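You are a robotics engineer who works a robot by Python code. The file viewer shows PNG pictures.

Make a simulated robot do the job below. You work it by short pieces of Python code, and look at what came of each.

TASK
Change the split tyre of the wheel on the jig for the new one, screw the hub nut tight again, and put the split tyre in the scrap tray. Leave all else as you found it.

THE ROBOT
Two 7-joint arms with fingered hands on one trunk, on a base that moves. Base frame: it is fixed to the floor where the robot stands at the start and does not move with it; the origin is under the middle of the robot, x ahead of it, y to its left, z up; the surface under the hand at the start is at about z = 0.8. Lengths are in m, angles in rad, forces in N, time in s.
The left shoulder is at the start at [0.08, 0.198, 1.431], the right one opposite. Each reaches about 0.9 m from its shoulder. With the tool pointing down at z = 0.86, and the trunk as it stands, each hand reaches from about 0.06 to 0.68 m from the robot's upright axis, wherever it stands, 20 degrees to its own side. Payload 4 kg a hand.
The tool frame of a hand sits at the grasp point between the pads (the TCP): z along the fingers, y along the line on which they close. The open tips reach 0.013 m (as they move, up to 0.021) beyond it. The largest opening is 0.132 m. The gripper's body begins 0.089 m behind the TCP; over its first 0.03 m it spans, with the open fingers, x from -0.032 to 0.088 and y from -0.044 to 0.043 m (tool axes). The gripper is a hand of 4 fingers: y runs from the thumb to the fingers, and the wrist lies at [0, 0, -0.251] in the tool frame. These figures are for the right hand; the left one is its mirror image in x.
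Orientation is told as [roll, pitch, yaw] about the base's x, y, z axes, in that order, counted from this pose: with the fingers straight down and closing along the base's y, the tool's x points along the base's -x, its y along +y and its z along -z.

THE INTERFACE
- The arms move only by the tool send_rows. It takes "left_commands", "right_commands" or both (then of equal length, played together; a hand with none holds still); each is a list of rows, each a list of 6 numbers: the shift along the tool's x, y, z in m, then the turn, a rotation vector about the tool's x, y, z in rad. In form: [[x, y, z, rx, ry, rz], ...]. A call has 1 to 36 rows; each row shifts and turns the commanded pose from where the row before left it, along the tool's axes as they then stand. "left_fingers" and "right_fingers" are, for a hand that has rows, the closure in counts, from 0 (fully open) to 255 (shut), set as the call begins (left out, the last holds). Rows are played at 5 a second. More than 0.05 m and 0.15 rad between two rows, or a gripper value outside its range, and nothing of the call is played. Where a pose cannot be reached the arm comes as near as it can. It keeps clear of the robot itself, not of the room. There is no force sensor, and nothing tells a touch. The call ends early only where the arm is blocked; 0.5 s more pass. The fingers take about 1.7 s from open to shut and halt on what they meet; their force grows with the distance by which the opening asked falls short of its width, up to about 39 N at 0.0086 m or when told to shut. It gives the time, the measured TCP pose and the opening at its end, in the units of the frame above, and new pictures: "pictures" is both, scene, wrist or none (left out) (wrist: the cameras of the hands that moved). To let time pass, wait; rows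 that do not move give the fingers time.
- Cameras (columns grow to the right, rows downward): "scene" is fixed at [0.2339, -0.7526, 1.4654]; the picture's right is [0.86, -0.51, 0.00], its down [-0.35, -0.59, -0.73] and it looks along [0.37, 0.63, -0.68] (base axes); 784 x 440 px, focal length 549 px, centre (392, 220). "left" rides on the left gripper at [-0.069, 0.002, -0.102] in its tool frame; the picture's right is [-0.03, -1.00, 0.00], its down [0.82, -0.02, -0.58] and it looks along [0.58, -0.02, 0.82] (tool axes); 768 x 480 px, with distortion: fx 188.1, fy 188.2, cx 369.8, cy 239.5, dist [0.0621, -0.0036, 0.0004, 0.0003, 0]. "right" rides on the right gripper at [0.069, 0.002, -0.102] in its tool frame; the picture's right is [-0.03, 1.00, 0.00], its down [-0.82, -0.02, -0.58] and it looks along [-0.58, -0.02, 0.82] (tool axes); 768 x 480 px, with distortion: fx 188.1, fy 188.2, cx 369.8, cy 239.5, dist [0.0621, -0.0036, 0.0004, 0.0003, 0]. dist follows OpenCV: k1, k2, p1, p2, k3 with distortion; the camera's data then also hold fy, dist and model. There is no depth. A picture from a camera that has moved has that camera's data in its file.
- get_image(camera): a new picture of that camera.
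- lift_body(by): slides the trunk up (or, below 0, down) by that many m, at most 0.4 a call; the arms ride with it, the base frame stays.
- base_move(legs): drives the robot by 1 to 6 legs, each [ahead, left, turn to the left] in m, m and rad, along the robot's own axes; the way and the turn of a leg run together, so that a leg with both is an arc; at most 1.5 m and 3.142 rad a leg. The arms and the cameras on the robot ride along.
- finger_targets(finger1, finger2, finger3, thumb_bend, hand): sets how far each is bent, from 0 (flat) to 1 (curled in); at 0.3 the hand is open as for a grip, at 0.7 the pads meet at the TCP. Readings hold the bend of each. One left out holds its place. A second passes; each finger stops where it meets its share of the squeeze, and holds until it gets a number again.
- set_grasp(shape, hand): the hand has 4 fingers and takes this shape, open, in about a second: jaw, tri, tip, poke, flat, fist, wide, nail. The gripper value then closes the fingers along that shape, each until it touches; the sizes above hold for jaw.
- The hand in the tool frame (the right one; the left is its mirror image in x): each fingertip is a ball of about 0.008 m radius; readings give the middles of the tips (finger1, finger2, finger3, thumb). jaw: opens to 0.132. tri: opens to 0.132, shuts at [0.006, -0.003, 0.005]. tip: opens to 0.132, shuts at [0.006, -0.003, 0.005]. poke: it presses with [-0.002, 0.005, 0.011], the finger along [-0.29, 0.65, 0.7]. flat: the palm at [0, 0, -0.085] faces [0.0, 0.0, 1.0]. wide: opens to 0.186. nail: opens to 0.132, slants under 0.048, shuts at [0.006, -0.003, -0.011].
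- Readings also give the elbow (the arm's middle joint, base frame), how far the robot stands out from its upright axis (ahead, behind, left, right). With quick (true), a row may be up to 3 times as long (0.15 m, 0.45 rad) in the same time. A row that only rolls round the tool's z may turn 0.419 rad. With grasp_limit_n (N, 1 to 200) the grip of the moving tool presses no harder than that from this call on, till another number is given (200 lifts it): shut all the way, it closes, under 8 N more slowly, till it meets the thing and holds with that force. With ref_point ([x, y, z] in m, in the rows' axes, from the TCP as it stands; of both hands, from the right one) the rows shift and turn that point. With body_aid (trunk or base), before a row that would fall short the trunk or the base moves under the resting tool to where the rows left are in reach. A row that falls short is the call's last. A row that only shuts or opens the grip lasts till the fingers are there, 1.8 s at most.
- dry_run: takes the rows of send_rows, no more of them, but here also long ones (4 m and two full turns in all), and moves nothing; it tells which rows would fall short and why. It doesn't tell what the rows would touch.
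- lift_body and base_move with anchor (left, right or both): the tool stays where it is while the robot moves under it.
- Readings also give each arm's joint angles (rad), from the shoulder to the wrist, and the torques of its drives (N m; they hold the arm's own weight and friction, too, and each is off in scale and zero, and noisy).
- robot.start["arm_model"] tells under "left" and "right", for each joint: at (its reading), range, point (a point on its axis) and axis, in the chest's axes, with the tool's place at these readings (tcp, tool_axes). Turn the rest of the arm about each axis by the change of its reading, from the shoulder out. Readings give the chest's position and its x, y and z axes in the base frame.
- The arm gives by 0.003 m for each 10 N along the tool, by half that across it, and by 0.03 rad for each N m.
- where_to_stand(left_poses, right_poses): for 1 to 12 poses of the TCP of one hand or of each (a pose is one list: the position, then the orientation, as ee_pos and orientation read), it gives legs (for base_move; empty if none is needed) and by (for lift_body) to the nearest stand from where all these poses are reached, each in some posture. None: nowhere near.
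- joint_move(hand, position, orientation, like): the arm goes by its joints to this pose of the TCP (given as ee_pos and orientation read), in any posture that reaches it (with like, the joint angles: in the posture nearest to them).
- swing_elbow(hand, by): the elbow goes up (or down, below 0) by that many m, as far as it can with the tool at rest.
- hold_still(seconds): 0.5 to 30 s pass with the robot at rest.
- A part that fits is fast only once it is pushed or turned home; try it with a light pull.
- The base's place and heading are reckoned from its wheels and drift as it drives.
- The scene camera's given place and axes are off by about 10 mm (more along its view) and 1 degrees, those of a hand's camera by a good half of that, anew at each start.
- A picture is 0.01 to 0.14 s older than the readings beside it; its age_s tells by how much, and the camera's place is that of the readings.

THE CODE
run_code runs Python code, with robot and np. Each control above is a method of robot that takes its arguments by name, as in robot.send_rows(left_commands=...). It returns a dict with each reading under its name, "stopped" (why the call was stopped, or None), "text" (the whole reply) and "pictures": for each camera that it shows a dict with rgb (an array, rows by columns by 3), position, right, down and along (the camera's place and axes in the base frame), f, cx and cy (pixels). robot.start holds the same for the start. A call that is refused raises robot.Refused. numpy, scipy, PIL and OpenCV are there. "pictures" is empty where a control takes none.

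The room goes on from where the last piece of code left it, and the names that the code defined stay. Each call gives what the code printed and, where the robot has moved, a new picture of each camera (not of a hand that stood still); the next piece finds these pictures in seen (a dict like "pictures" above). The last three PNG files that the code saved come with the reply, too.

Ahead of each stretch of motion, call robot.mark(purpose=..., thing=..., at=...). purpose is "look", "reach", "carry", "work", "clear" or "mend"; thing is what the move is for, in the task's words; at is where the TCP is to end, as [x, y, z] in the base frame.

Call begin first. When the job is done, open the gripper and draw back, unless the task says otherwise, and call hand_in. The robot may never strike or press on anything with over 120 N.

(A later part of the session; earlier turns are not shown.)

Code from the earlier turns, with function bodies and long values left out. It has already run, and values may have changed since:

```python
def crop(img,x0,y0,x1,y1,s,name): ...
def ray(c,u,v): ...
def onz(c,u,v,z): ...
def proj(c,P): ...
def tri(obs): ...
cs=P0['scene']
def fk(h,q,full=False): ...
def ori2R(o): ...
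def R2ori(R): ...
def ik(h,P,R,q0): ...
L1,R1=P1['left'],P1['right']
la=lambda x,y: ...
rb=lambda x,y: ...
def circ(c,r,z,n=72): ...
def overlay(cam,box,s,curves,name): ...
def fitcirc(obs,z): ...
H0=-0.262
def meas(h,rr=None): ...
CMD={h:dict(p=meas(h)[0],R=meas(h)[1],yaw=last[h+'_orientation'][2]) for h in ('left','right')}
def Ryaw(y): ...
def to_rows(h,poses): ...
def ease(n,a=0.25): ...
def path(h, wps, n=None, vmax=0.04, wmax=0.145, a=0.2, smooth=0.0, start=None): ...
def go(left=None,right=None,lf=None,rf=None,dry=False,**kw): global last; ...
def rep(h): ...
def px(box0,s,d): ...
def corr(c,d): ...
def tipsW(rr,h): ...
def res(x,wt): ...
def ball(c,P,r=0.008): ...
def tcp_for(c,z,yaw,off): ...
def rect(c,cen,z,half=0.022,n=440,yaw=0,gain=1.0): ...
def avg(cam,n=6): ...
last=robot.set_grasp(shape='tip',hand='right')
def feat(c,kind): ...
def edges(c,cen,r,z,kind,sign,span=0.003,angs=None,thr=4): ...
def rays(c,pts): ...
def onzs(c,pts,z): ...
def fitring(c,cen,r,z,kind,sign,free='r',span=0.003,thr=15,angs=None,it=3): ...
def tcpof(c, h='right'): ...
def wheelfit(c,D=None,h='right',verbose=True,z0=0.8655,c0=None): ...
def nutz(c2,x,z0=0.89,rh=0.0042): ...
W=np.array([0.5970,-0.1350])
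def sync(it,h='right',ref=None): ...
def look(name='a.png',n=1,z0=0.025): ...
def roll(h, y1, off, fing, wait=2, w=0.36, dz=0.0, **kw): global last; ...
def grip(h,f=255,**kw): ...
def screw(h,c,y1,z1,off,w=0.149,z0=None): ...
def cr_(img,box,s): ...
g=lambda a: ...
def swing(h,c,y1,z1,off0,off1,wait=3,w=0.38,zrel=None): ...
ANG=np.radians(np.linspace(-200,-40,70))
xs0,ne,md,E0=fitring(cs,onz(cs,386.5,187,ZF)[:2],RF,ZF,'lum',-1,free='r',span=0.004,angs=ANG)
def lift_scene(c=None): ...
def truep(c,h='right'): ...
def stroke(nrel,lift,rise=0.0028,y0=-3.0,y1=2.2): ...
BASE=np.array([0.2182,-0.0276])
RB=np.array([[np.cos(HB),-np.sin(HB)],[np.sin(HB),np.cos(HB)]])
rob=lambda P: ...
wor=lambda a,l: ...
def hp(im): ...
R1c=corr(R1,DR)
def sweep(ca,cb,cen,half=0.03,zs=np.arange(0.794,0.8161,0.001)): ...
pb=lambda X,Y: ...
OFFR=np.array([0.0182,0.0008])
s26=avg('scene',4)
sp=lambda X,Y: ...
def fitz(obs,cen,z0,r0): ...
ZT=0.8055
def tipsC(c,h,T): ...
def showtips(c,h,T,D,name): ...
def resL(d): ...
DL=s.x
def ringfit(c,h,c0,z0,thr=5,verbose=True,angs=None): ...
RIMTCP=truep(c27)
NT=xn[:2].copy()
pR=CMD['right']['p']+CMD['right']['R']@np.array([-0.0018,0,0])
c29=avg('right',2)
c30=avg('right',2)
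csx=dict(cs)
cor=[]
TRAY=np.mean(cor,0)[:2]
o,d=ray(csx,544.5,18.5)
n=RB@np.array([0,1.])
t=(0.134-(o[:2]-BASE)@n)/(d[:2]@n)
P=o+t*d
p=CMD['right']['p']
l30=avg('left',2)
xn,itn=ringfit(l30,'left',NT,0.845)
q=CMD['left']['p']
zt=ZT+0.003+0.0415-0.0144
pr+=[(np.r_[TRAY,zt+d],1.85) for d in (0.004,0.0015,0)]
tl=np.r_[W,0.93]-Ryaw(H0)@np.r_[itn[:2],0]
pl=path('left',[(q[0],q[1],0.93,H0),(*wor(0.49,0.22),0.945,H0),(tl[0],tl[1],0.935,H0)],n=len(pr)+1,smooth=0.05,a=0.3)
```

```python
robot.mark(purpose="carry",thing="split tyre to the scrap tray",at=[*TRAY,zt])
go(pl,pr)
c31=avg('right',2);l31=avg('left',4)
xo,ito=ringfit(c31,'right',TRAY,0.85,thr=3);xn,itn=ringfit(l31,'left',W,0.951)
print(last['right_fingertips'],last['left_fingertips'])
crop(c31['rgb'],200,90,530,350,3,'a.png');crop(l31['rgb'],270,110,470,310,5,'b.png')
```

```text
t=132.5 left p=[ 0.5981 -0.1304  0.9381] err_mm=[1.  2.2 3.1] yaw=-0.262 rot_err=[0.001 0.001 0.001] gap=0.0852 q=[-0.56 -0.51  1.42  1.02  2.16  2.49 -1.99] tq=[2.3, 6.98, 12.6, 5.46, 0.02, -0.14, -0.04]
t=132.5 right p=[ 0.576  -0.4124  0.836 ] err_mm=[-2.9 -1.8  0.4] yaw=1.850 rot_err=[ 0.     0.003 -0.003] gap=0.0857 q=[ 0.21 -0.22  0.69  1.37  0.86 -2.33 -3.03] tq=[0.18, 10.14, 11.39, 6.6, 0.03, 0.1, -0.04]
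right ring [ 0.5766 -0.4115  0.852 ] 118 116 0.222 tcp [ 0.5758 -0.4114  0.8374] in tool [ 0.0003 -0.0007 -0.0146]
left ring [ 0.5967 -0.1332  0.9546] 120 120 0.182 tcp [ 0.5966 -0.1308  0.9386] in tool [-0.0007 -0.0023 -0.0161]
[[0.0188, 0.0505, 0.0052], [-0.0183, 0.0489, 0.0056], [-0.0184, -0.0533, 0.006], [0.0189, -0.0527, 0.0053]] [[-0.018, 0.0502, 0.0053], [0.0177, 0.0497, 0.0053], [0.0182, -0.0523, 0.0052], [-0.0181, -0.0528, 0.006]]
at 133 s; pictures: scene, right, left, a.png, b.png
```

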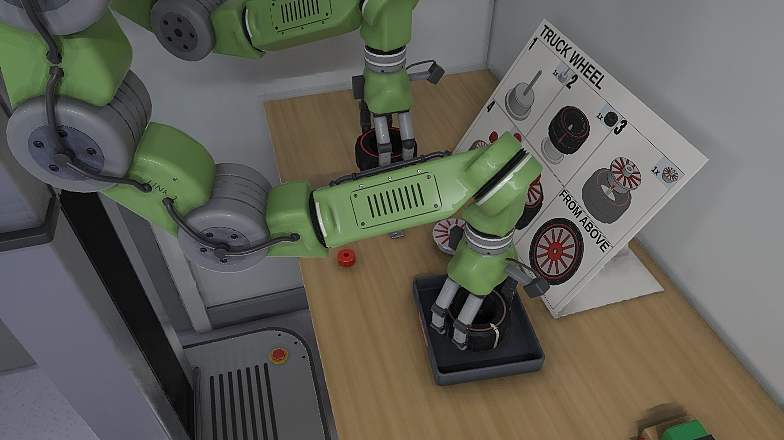

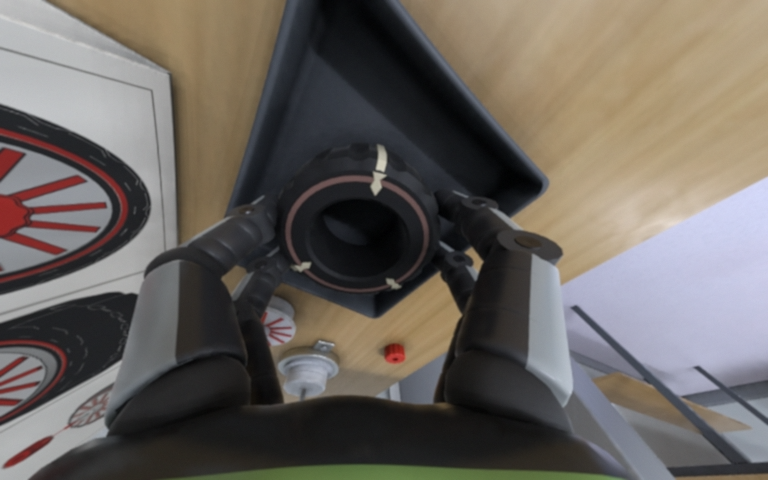

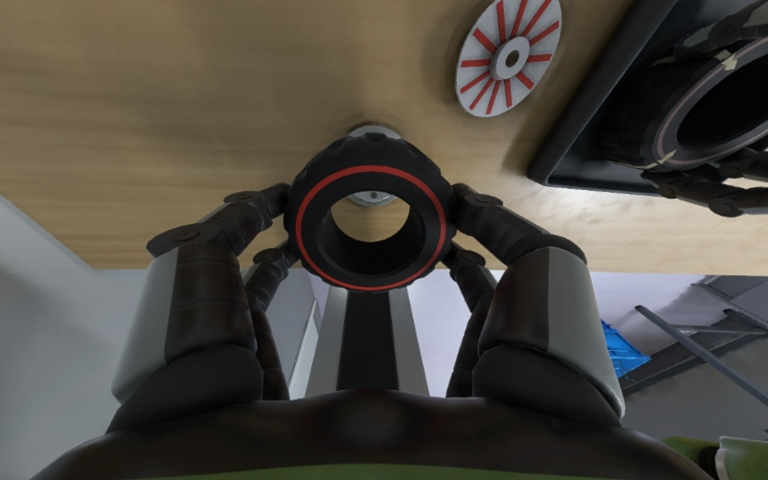

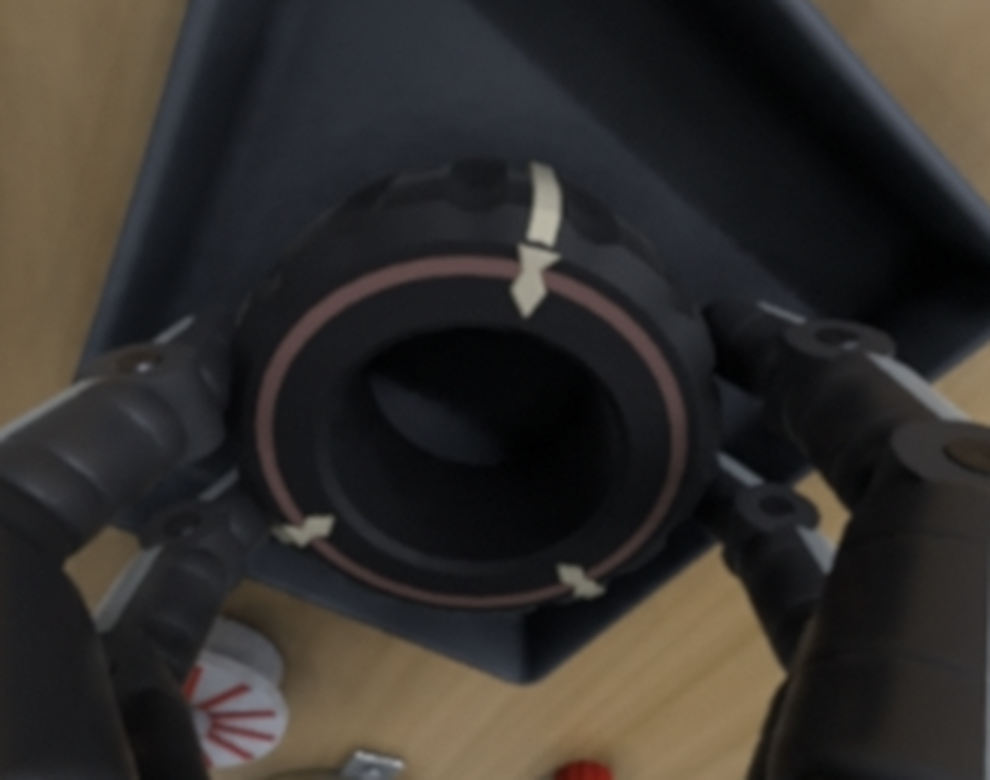

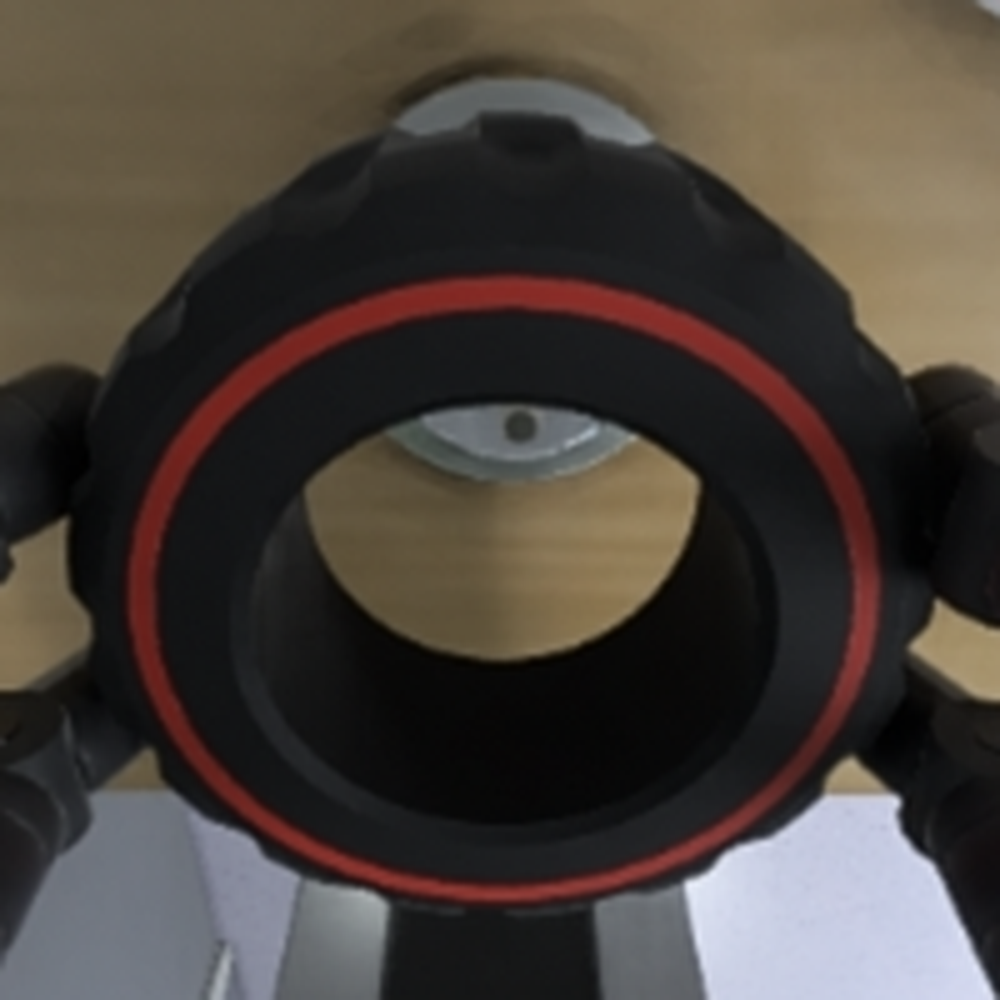

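```python
l31c=corr(l31,DL);st=onz(l31c,270+520/5-.5,110+427/5-.5,0.886);print('stud',st,'ring',xn)
CMD['left']['p']=truep(l31,'left');q=CMD['left']['p']
dxy=(st[:2]+W)/2-xn[:2];print(dxy)
pl=path('left',[(q[0]+dxy[0],q[1]+dxy[1],0.92,H0),(q[0]+dxy[0],q[1]+dxy[1],0.872,H0)],n=10,smooth=0.01,a=0.35)
p=CMD['right']['p']
pr=[(p+[0,0,-0.001],1.85)]*3+path('right',[(p[0],p[1],0.905,1.85)],n=7,a=0.4,start=[*(p+[0,0,-0.001]),1.85])
robot.mark(purpose="carry",thing="new tyre onto the hub",at=[*pl[-1][0][:2],0.843])
go(pl,pr,rf=55)
l32=avg('left',4);c32=avg('right',3)
xn,itn=ringfit(l32,'left',W,0.888)
crop(l32['rgb'],270,110,470,310,5,'b.png');crop(c32['rgb'],230,230,390,390,6,'a.png')
```

```text
stud [ 0.5953 -0.136   0.886 ] ring [ 0.5967 -0.1332  0.9546]
[-0.0006 -0.0023]
t=135.0 left p=[ 0.596  -0.133   0.8714] err_mm=[-0.8 -0.1 -0.6] yaw=-0.262 rot_err=[0.002 0.003 0.001] gap=0.0847 q=[-0.56 -0.44  1.17  1.07  2.32  2.27 -1.83] tq=[2.14, 6.18, 12.13, 5.48, 0.06, -0.21, -0.03]
t=135.0 right p=[ 0.5751 -0.4114  0.9057] err_mm=[-3.8 -0.8  0.7] yaw=1.850 rot_err=[ 0.001  0.002 -0.001] gap=0.1037 q=[ 0.21 -0.3   0.96  1.32  1.08 -2.62 -2.81] tq=[0.27, 10.21, 12.06, 6.01, 0.02, 0.04, -0.08]
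left ring [ 0.5963 -0.136   0.887 ] 120 120 0.18 tcp [ 0.5963 -0.1338  0.871 ] in tool [-0.0005 -0.0021 -0.016 ]
at 135 s; pictures: scene, right, left, b.png, a.png
```

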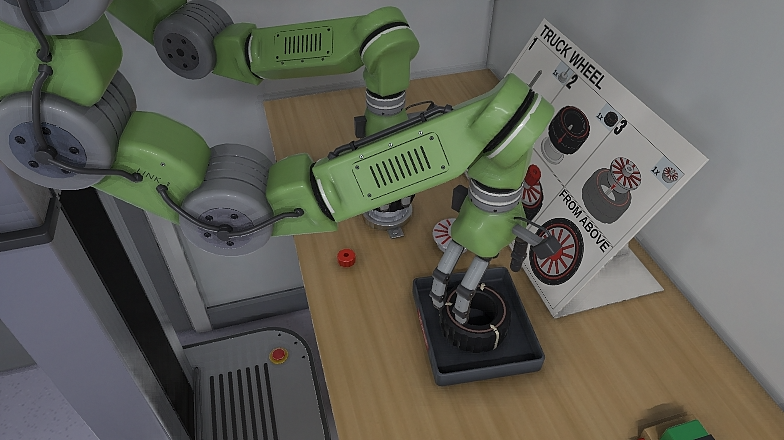

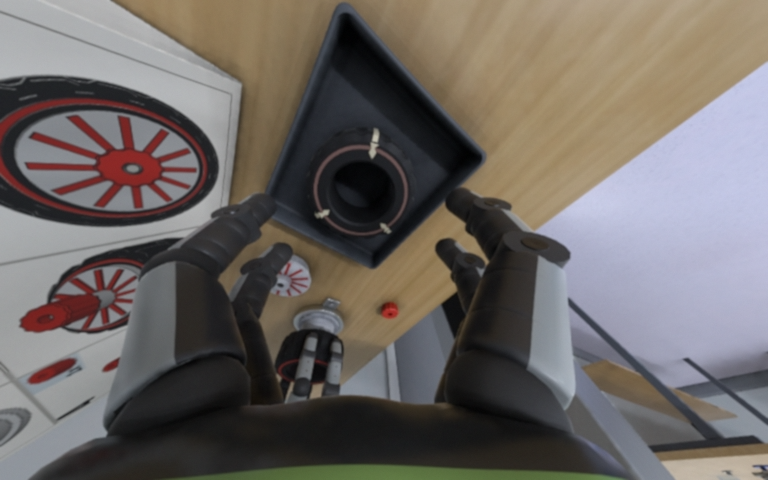

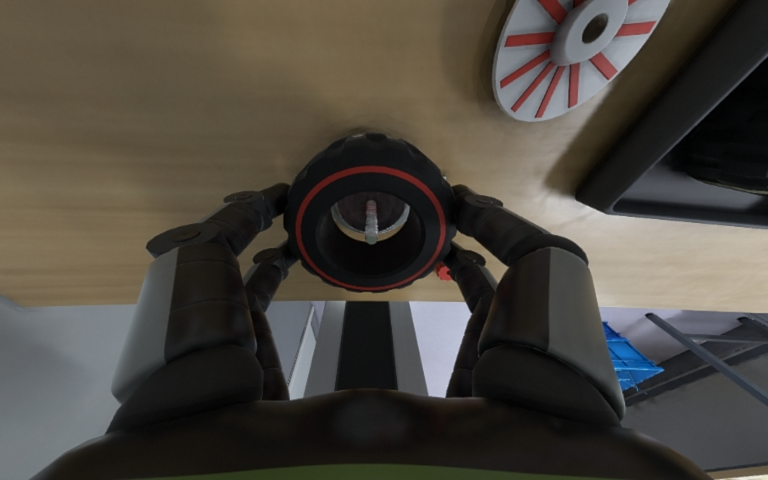

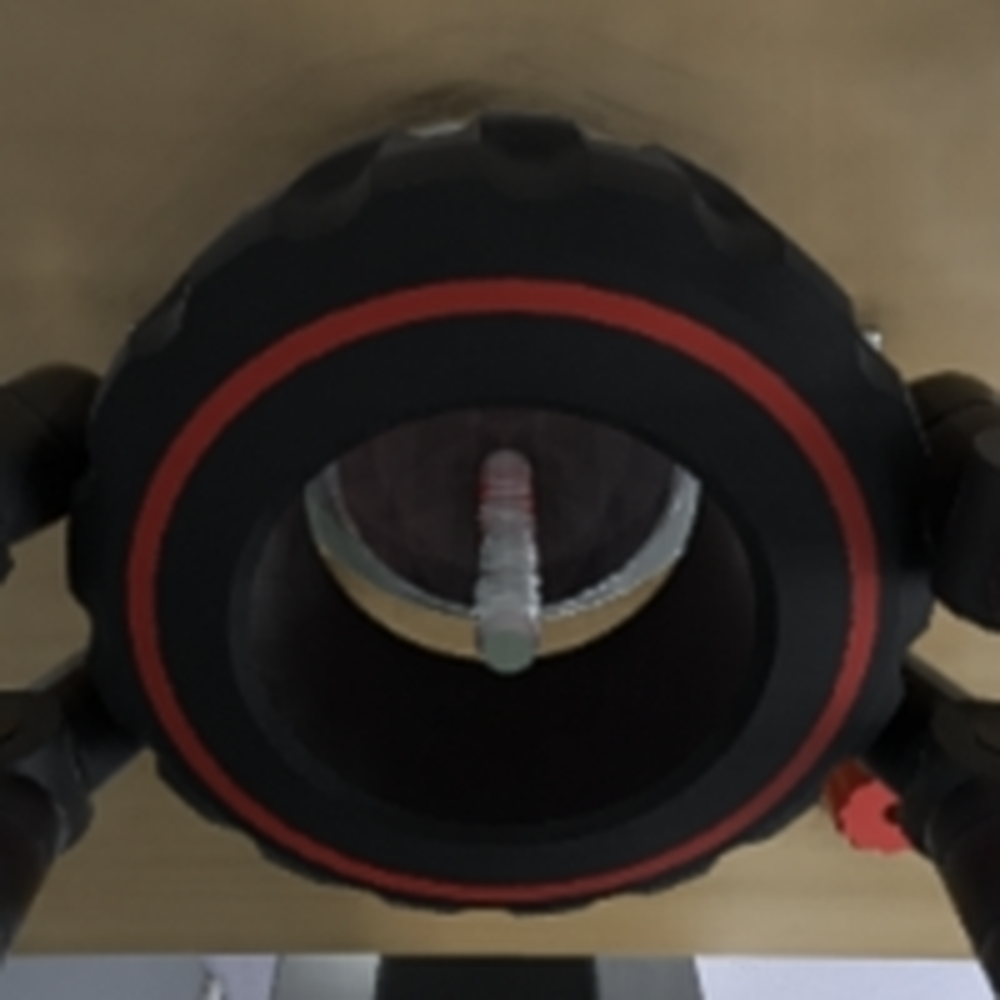

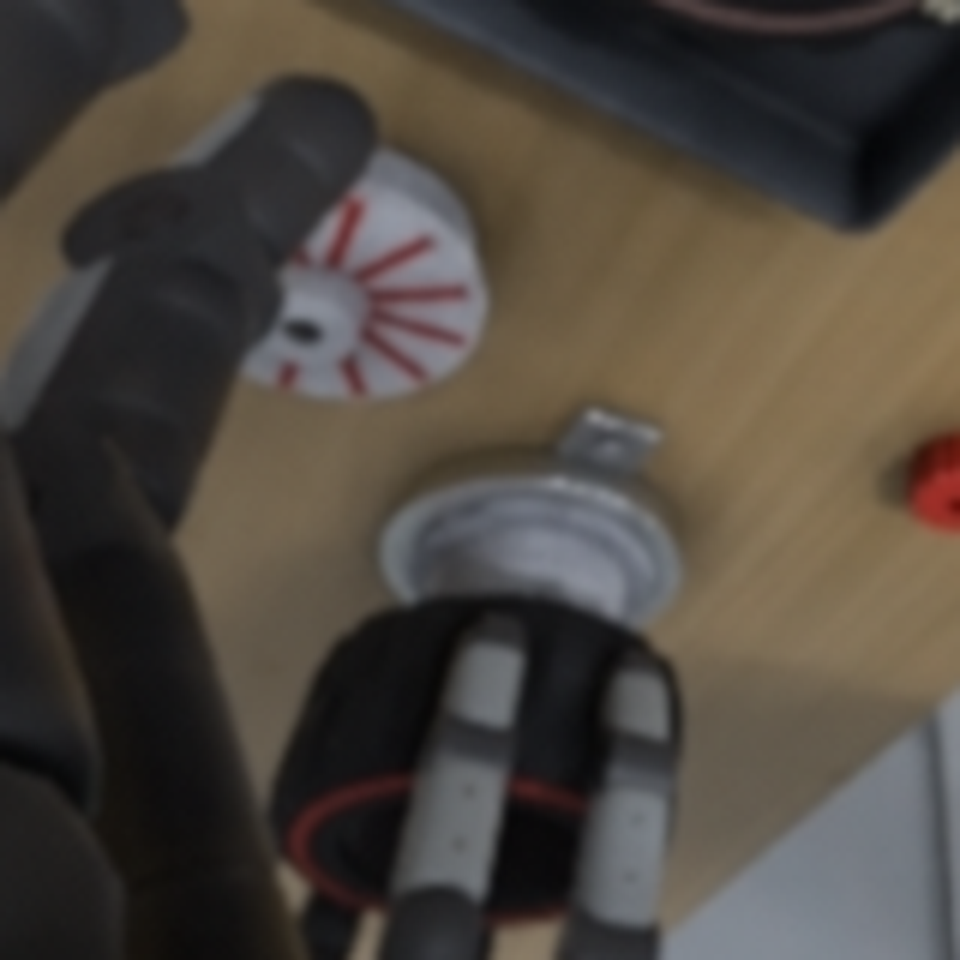

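```python
lc=corr(l32,DL);lp=lambda X,Y:(lc,270+X/5-.5,110+Y/5-.5)
bore=[lp(*p) for p in [(305,500),(325,560),(375,620),(440,652),(560,654),(630,622),(680,560),(700,495)]]
hub=[lp(*p) for p in [(337,470),(352,520),(400,580),(460,606),(550,603),(610,577),(655,520),(672,465)]]
for z in (0.845,0.848,0.851): print('bore',z,fitcirc(bore,z))
for z in (0.838,0.841,0.844): print('hub',z,fitcirc(hub,z),'stud base',onz(*lp(506,472),z))
for z in (0.884,0.886,0.888): print('stud top',onz(*lp(509,651),z))
print('top hole',fitcirc([lp(*p) for p in [(232,620),(300,470),(420,412),(510,402),(620,425),(720,500),(778,620),(740,740),(620,825),(500,845),(350,805),(260,715)]],xn[2]))
```

```text
bore 0.845 (array([ 0.5946, -0.1358]), np.float64(0.02945479699744389), np.float64(0.00015411071445282644))
bore 0.848 (array([ 0.5961, -0.1362]), np.float64(0.02876314906077626), np.float64(0.0001504919369179149))
bore 0.851 (array([ 0.5976, -0.1365]), np.float64(0.028071501124100298), np.float64(0.00014687315938304206))
hub 0.838 (array([ 0.5966, -0.1364]), np.float64(0.025805507210808362), np.float64(0.00021720088701328484)) stud base [ 0.5964 -0.1368  0.838 ]
hub 0.841 (array([ 0.5979, -0.1368]), np.float64(0.02523102681634113), np.float64(0.00021236557607625346)) stud base [ 0.5978 -0.1371  0.841 ]
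hub 0.844 (array([ 0.5993, -0.1371]), np.float64(0.02465654642186066), np.float64(0.0002075302651393417)) stud base [ 0.5991 -0.1374  0.844 ]
stud top [ 0.5953 -0.1367  0.884 ]
stud top [ 0.5967 -0.1371  0.886 ]
stud top [ 0.5981 -0.1374  0.888 ]
top hole (array([ 0.5962, -0.1364]), np.float64(0.030158839697693854), np.float64(0.00033604246884410947))
at 135 s; pictures: none, as the robot has not moved
```

```python
print('old tyre in tray',ringfit(c32,'right',TRAY,0.848,thr=3)[0])
CMD['left']['p']=truep(l32,'left');q=CMD['left']['p']+[0.0006,-0.0006,0]
pl=[(np.r_[q[:2],z],H0) for z in (0.869,0.865,0.860,0.855,0.851,0.848,0.846,0.8448)]
go(pl)
l33=avg('left',3);xn,itn=ringfit(l33,'left',W,0.862);print(last['left_fingertips'])
c33=avg('right',3)
crop(l33['rgb'],270,110,470,310,5,'b.png');crop(c33['rgb'],250,270,370,390,8,'a.png')
```

```text
right ring [ 0.5786 -0.4118  0.8493] 114 113 0.226 tcp [ 0.577  -0.4107  0.9052] in tool [ 0.0017 -0.0014  0.0559]
old tyre in tray [ 0.5786 -0.4118  0.8493]
t=137.1 left p=[ 0.5948 -0.134   0.8455] err_mm=[-2.  -0.   0.7] yaw=-0.262 rot_err=[0.001 0.001 0.001] gap=0.0847 q=[-0.57 -0.41  1.09  1.08  2.37  2.19 -1.77] tq=[1.93, 6.13, 11.57, 5.09, 0.14, 0.03, -0.03]
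left ring [ 0.5945 -0.1363  0.8618] 120 120 0.195 tcp [ 0.5947 -0.134   0.846 ] in tool [-0.0003 -0.0023 -0.0158]
[[-0.018, 0.0502, 0.0053], [0.0177, 0.0497, 0.0053], [0.0182, -0.0523, 0.0052], [-0.0179, -0.0516, 0.0047]]
at 137 s; pictures: scene, left, b.png, a.png
```

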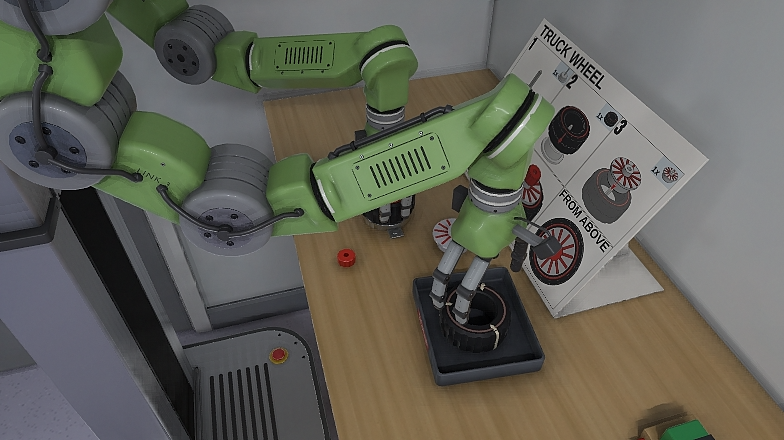

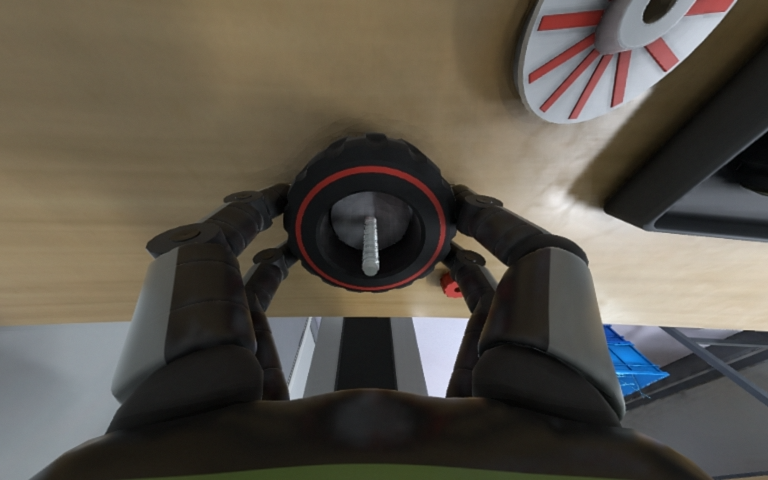

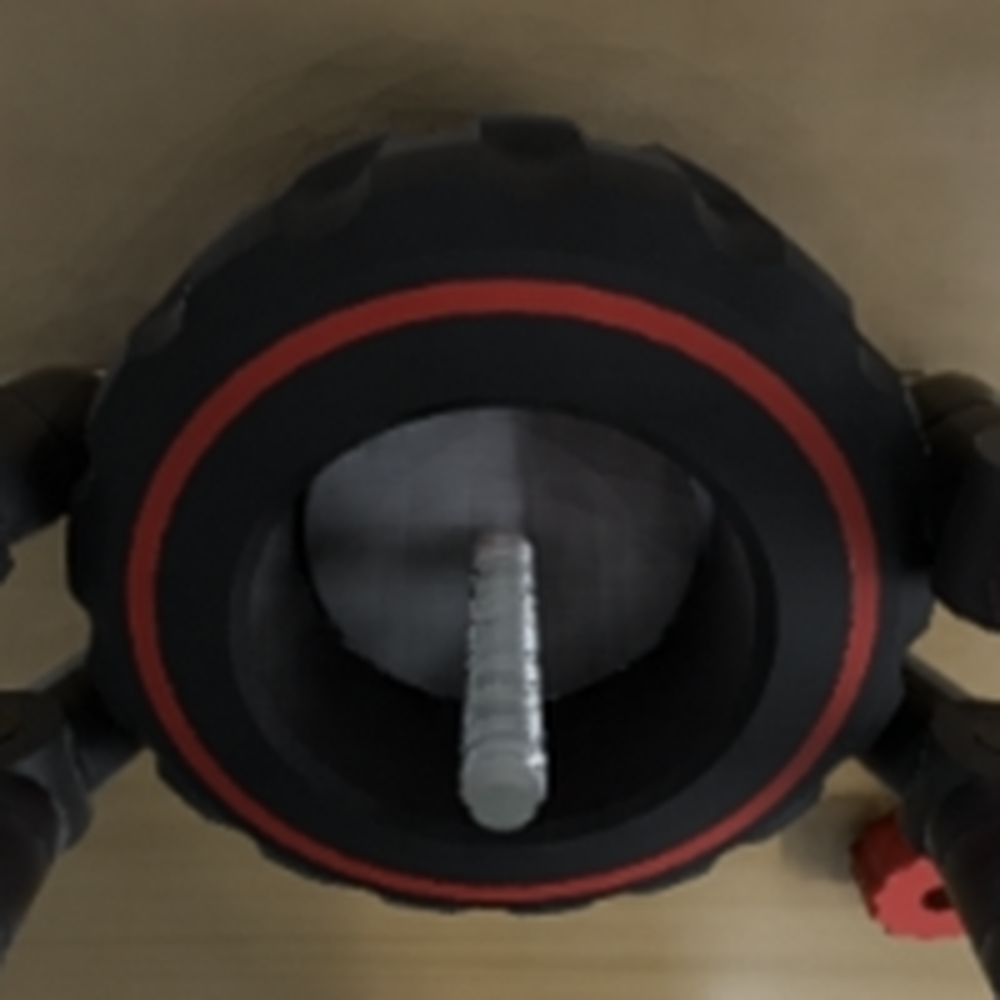

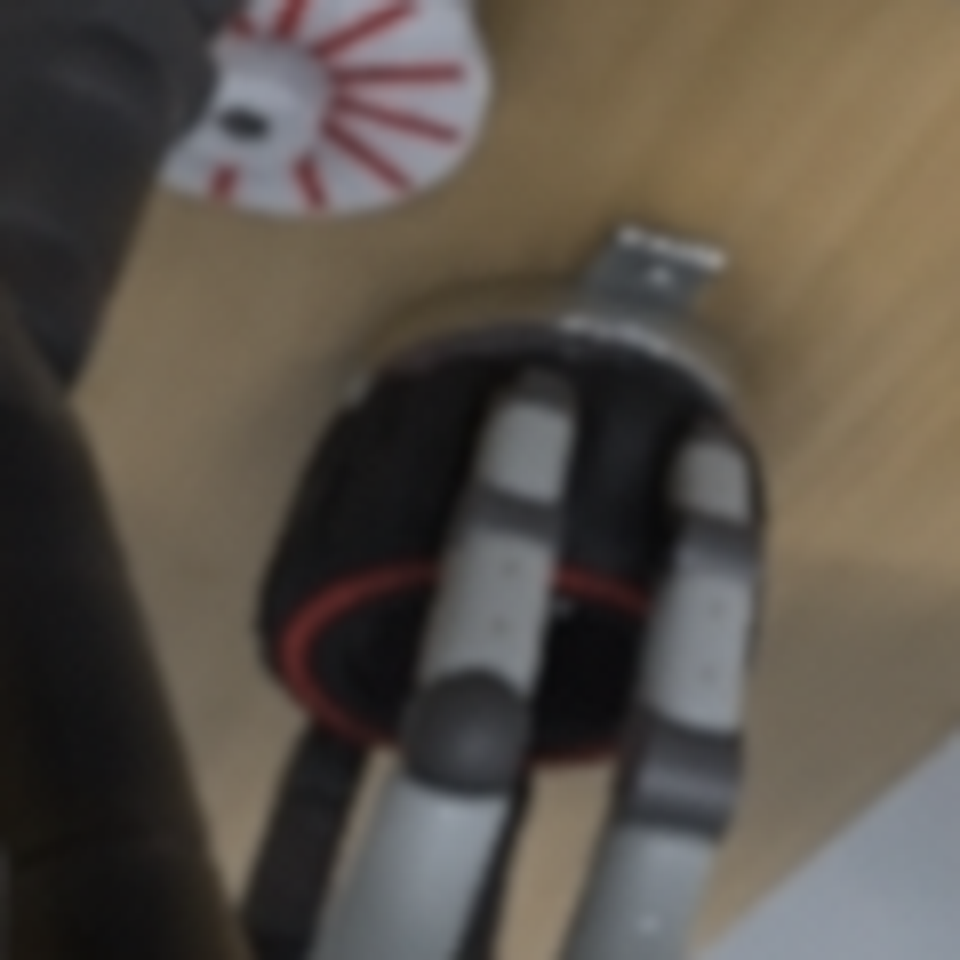

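```python
CMD['left']['p']=truep(l33,'left');q=CMD['left']['p']
PARK=np.r_[wor(0.42,0.23),0.95]
pl=[(q,H0)]*3+path('left',[(q[0],q[1],0.925,H0),(*PARK,H0)],vmax=0.032,smooth=0.035)
robot.mark(purpose="clear",thing="new tyre",at=list(PARK))
go(pl,lf=0)
l34=avg('left',4);crop(l34['rgb'],540,150,720,290,6,'a.png')
RIMC=(RIMTCP+Ryaw(2.2)@np.array([0.0186,0.001,0]))[:2];print(RIMC)
CMD['right']['p']=truep(c33)
tg=tcp_for(RIMC,0.868,2.1,OFFR);p=CMD['right']['p']
robot.mark(purpose="reach",thing="outer rim of the wheel",at=list(tg))
go(right=path('right',[(tg[0],tg[1]-0.01,0.90,2.08),(*tg,2.1)],vmax=0.03,smooth=0.04,a=0.3),rf=180)
c34=avg('right',4);c2,x,it=wheelfit(c34,z0=0.828,c0=RIMC)
crop(c34['rgb'],270,110,450,400,4,'b.png');crop(avg('scene',3)['rgb'],335,140,490,270,6,'c.png')
```

```text
t=142.4 left p=[0.6852 0.0839 0.9518] err_mm=[ 1.5 -0.9  1.8] yaw=-0.262 rot_err=[0.001 0.001 0.001] gap=0.1319 q=[ 0.1  -0.7   1.62  1.    2.19  2.46 -2.62] tq=[1.85, 5.44, 12.49, 4.79, -0.01, -0.02, -0.03]
[ 0.6536 -0.2574]
t=144.7 right p=[ 0.6437 -0.2427  0.8685] err_mm=[-1.4 -1.5  0.5] yaw=2.100 rot_err=[-0.    -0.001 -0.002] gap=0.0381 q=[-0.26 -0.18  0.83  1.22  0.89 -2.37 -2.79] tq=[0.39, 10.35, 11.79, 6.29, -0.14, 0.1, -0.07]
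flange [ 0.6533 -0.2579  0.0358  0.8258] 102 0.107 tcp [ 0.6454 -0.242   0.8677] in tool [0.0176 0.001  0.0419]
at 145 s; pictures: scene, right, left, a.png, b.png, c.png
```

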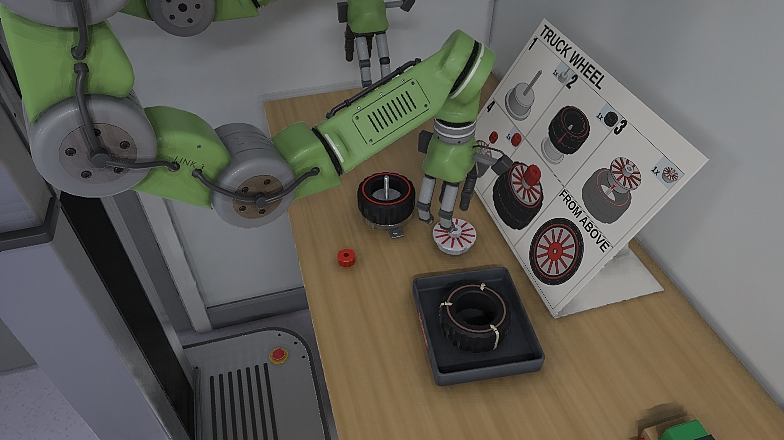

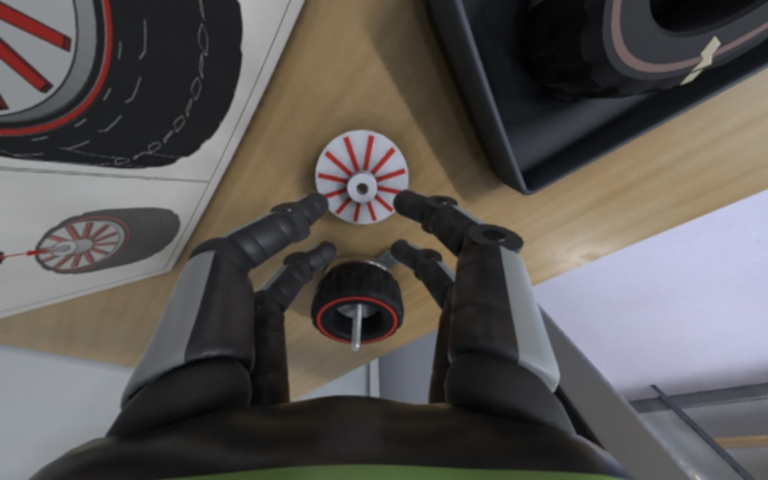

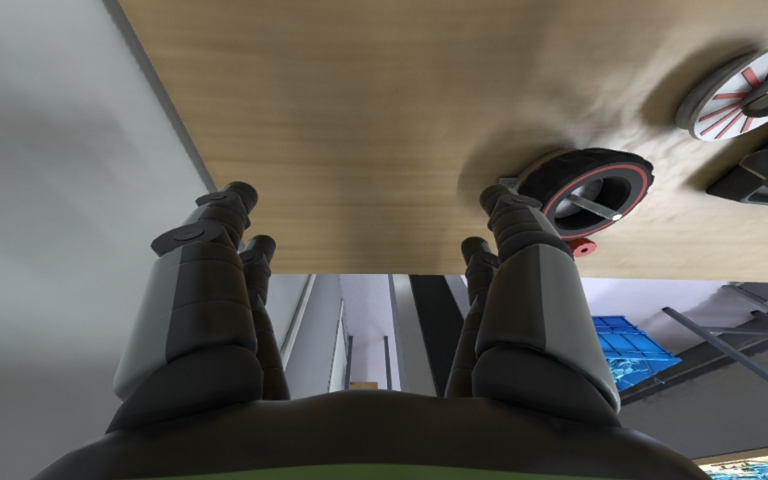

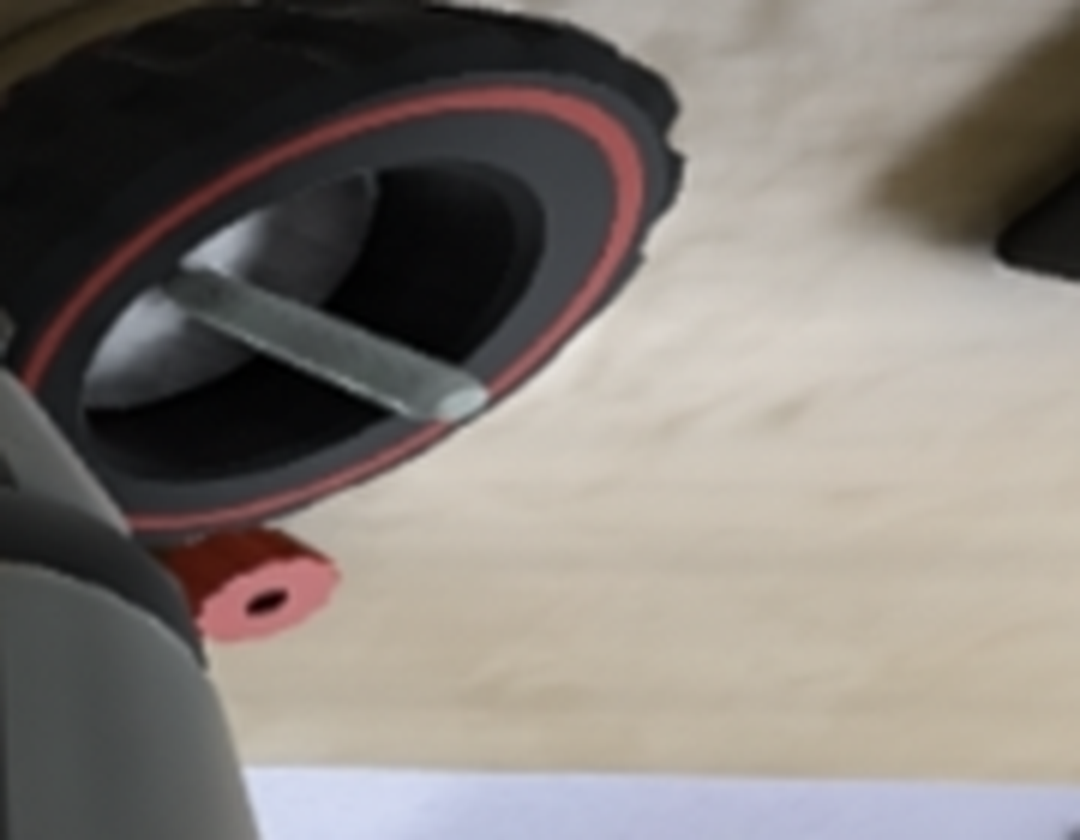

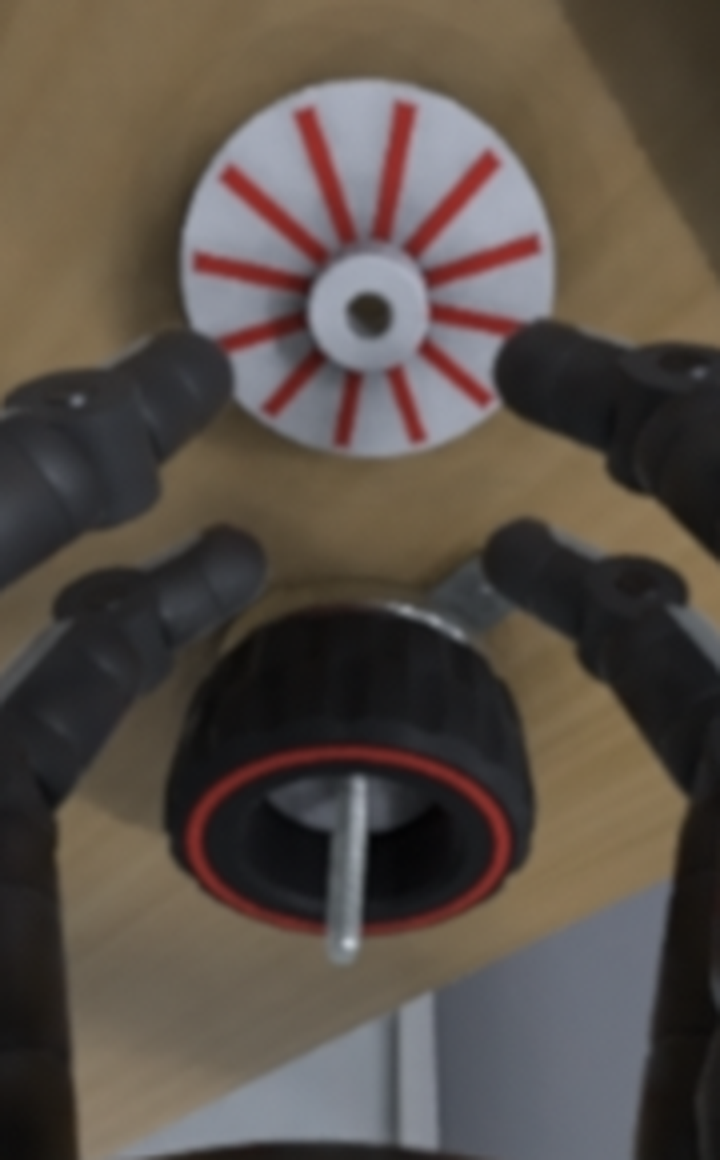

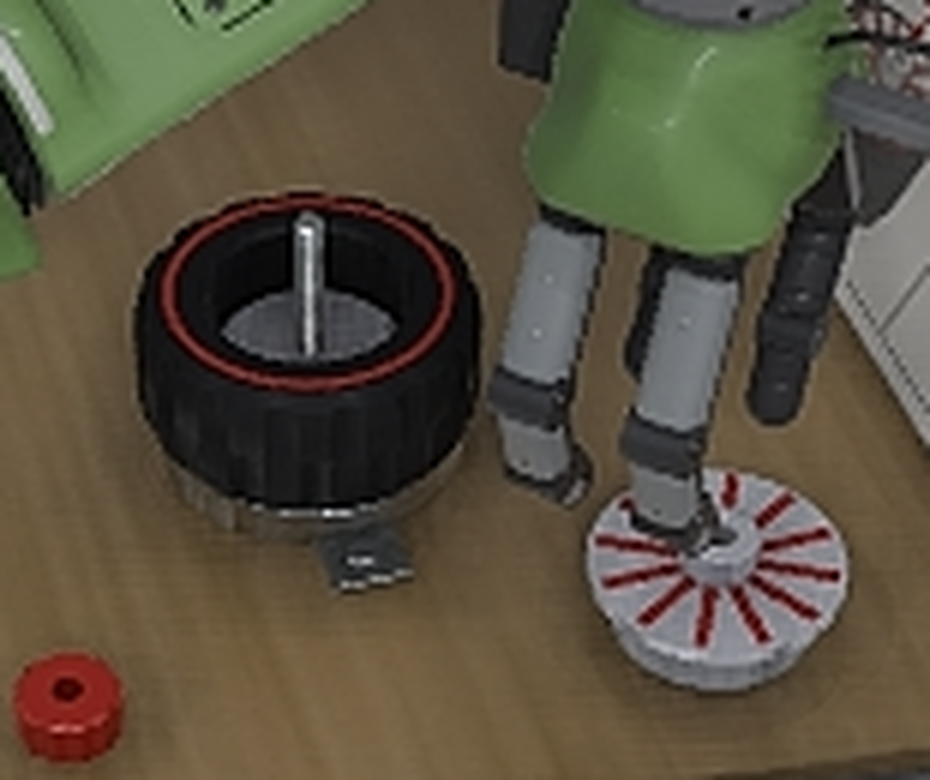

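```python
s34=avg('scene',4)
for nm,sx in (('old',s26),('new',s34)):
    print(nm,fitring(sx,xs0[:2],0.042,0.862,'red',-1,span=0.004,thr=3,angs=ANG)[:3],fitring(sx,xs0[:2],0.037,0.862,'red',1,span=0.004,thr=3,angs=ANG)[:3])
RIMREF=np.array([0.6533,-0.2577,0.8265])
sync(it,ref=RIMREF)
tg=tcp_for(RIMREF[:2],RIMREF[2]+0.0115,2.1,OFFR)
robot.mark(purpose="reach",thing="outer rim of the wheel",at=list(tg))
go(right=path('right',[(*tg,2.1)],vmax=0.009,a=0.35))
c35=avg('right',2);c2,x,it=wheelfit(c35,z0=0.827,c0=RIMC);crop(c35['rgb'],285,120,445,280,6,'a.png');print(last['right_fingertips'])
```

```text
old (array([ 0.5961, -0.1286,  0.0421,  0.862 ]), 27, np.float64(0.28449618936964016)) (array([ 0.5971, -0.1266,  0.0383,  0.862 ]), 22, np.float64(0.3267862699671449))
new (array([ 0.5952, -0.1289,  0.0418,  0.862 ]), 70, np.float64(0.1337246413134728)) (array([ 0.5963, -0.1273,  0.0377,  0.862 ]), 70, np.float64(0.18887787203811582))
sync by mm [ 0.1 -0.7  0.4]
t=146.0 right p=[ 0.6455 -0.2427  0.8392] err_mm=[ 0.7 -1.1  1.2] yaw=2.100 rot_err=[-0.002 -0.002 -0.002] gap=0.0381 q=[-0.26 -0.15  0.73  1.21  0.81 -2.25 -2.86] tq=[0.55, 9.68, 10.29, 5.74, -0.2, 0.14, -0.05]
flange [ 0.6522 -0.2572  0.0358  0.8262] 82 0.131 tcp [ 0.6454 -0.24    0.8385] in tool [0.0183 0.0028 0.0123]
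[[0.0183, 0.027, 0.005], [-0.0187, 0.0265, 0.005], [-0.0182, -0.0271, 0.0056], [0.0185, -0.0277, 0.0061]]
at 146 s; pictures: scene, right, a.png
```

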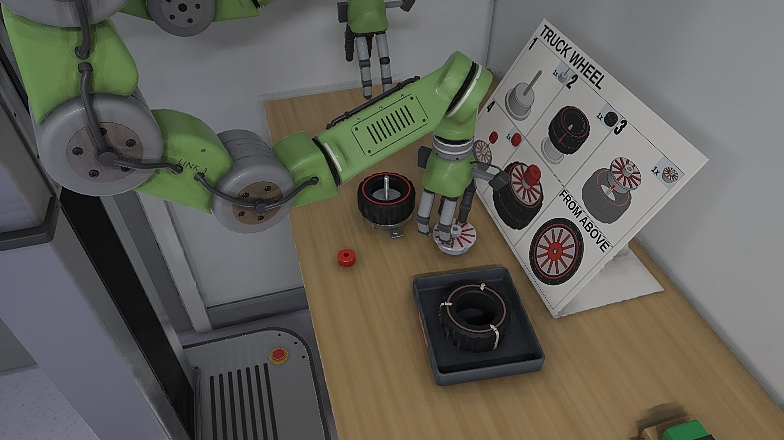

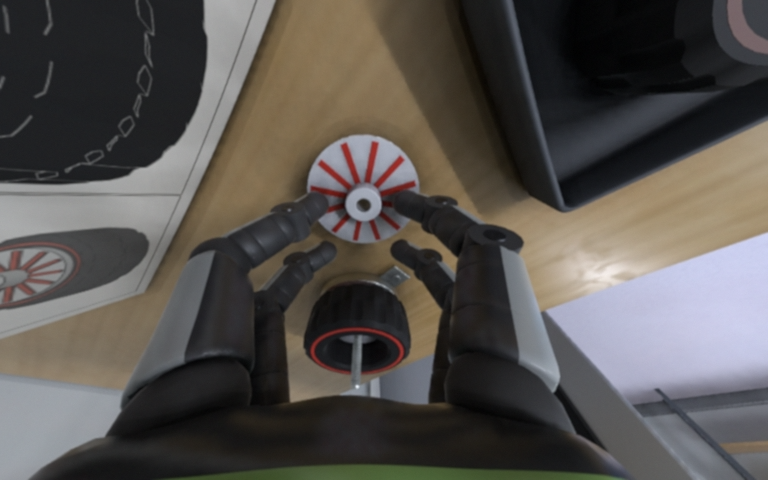

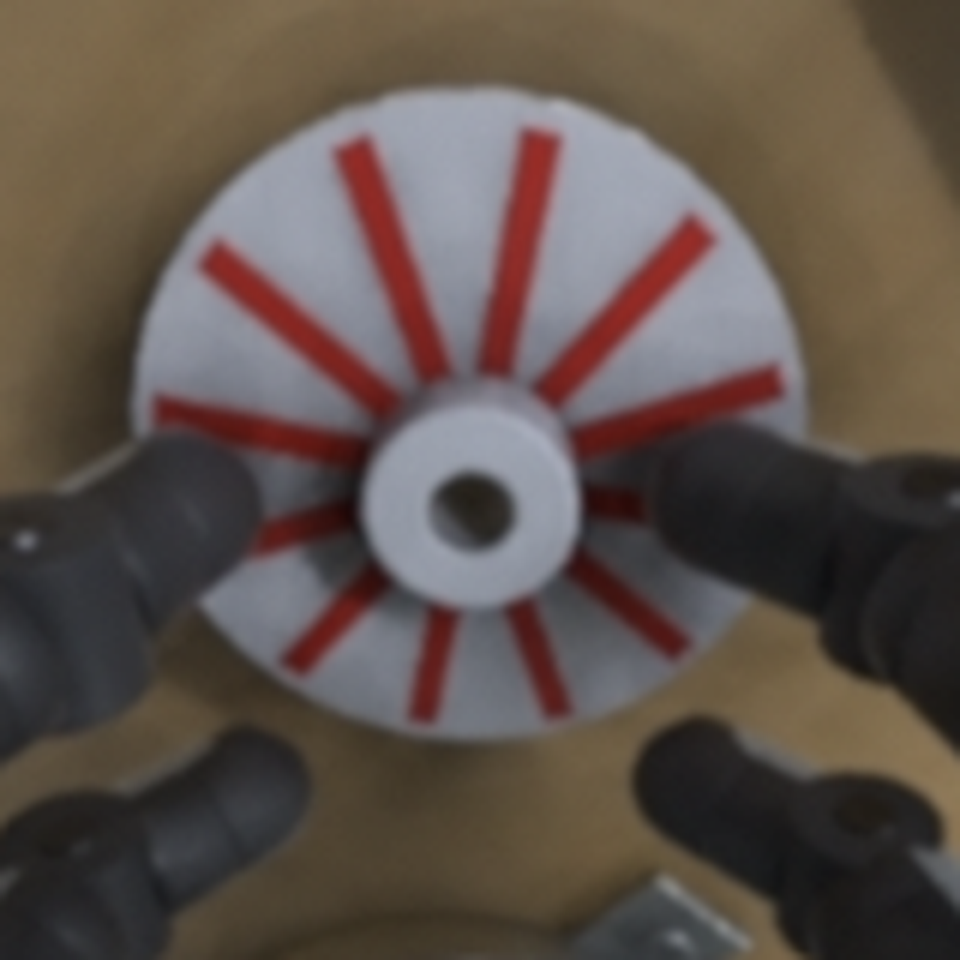

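```python
tg=CMD['right']['p']+CMD['right']['R']@np.array([0,0.0016,0.0009])
go(right=[(tg,2.1)]*8,rf=255,grasp_limit_n=20)
c36=avg('right',2);c2,x,it=wheelfit(c36,z0=0.827,c0=RIMC);print(last['right_fingertips'])
assert abs(it[0]-0.018)<0.002
CMD['right']['p']=truep(c36);p=CMD['right']['p']
WS=np.array([0.5962,-0.1357])
tg=tcp_for(WS,0.927,2.2,it[:2])
robot.mark(purpose="carry",thing="outer rim onto the stud",at=[tg[0],tg[1],0.877])
ps=[(p+[0,0,0.002],2.1)]+path('right',[(p[0],p[1],0.938,2.1),(tg[0],tg[1],0.938,2.2),(*tg,2.2)],vmax=0.02,smooth=0.03,start=[*(p+[0,0,0.002]),2.1])
go(right=ps)
c37=avg('right',5);l37=avg('left',5);s37=avg('scene',5);print(last['right_fingertips'])
crop(c37['rgb'],285,90,445,260,6,'a.png');crop(l37['rgb'],560,160,768,320,6,'b.png');crop(s37['rgb'],345,130,430,245,9,'c.png')
```

```text
t=148.2 right p=[ 0.6443 -0.2427  0.8364] err_mm=[ 0.9 -0.3 -0.7] yaw=2.100 rot_err=[-0.    -0.001 -0.002] gap=0.0119 q=[-0.26 -0.15  0.73  1.22  0.8  -2.25 -2.87] tq=[0.36, 11.04, 11.28, 6.07, -0.11, 0.18, -0.09]
flange [ 0.6496 -0.2605  0.0358  0.8242] 26 0.568 tcp [ 0.6458 -0.2413  0.8373] in tool [0.0185 0.0064 0.0132]
[[0.0176, 0.0028, -0.001], [-0.0176, 0.0056, 0.0033], [-0.0174, -0.0043, 0.003], [0.019, -0.0068, 0.0016]]
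t=152.3 right p=[ 0.5898 -0.1159  0.9282] err_mm=[-0.7  1.1  1.2] yaw=2.200 rot_err=[-0.002  0.001 -0.004] gap=0.0 q=[-0.61 -0.42  1.2   1.19  1.05 -2.58 -2.38] tq=[0.15, 8.75, 12.82, 6.32, -0.01, 0.08, -0.05]
[[0.0181, 0.004, 0.0034], [-0.0181, 0.0055, 0.005], [-0.0175, -0.0057, 0.0046], [0.0188, -0.0052, 0.004]]
at 152 s; pictures: scene, right, a.png, b.png, c.png
```

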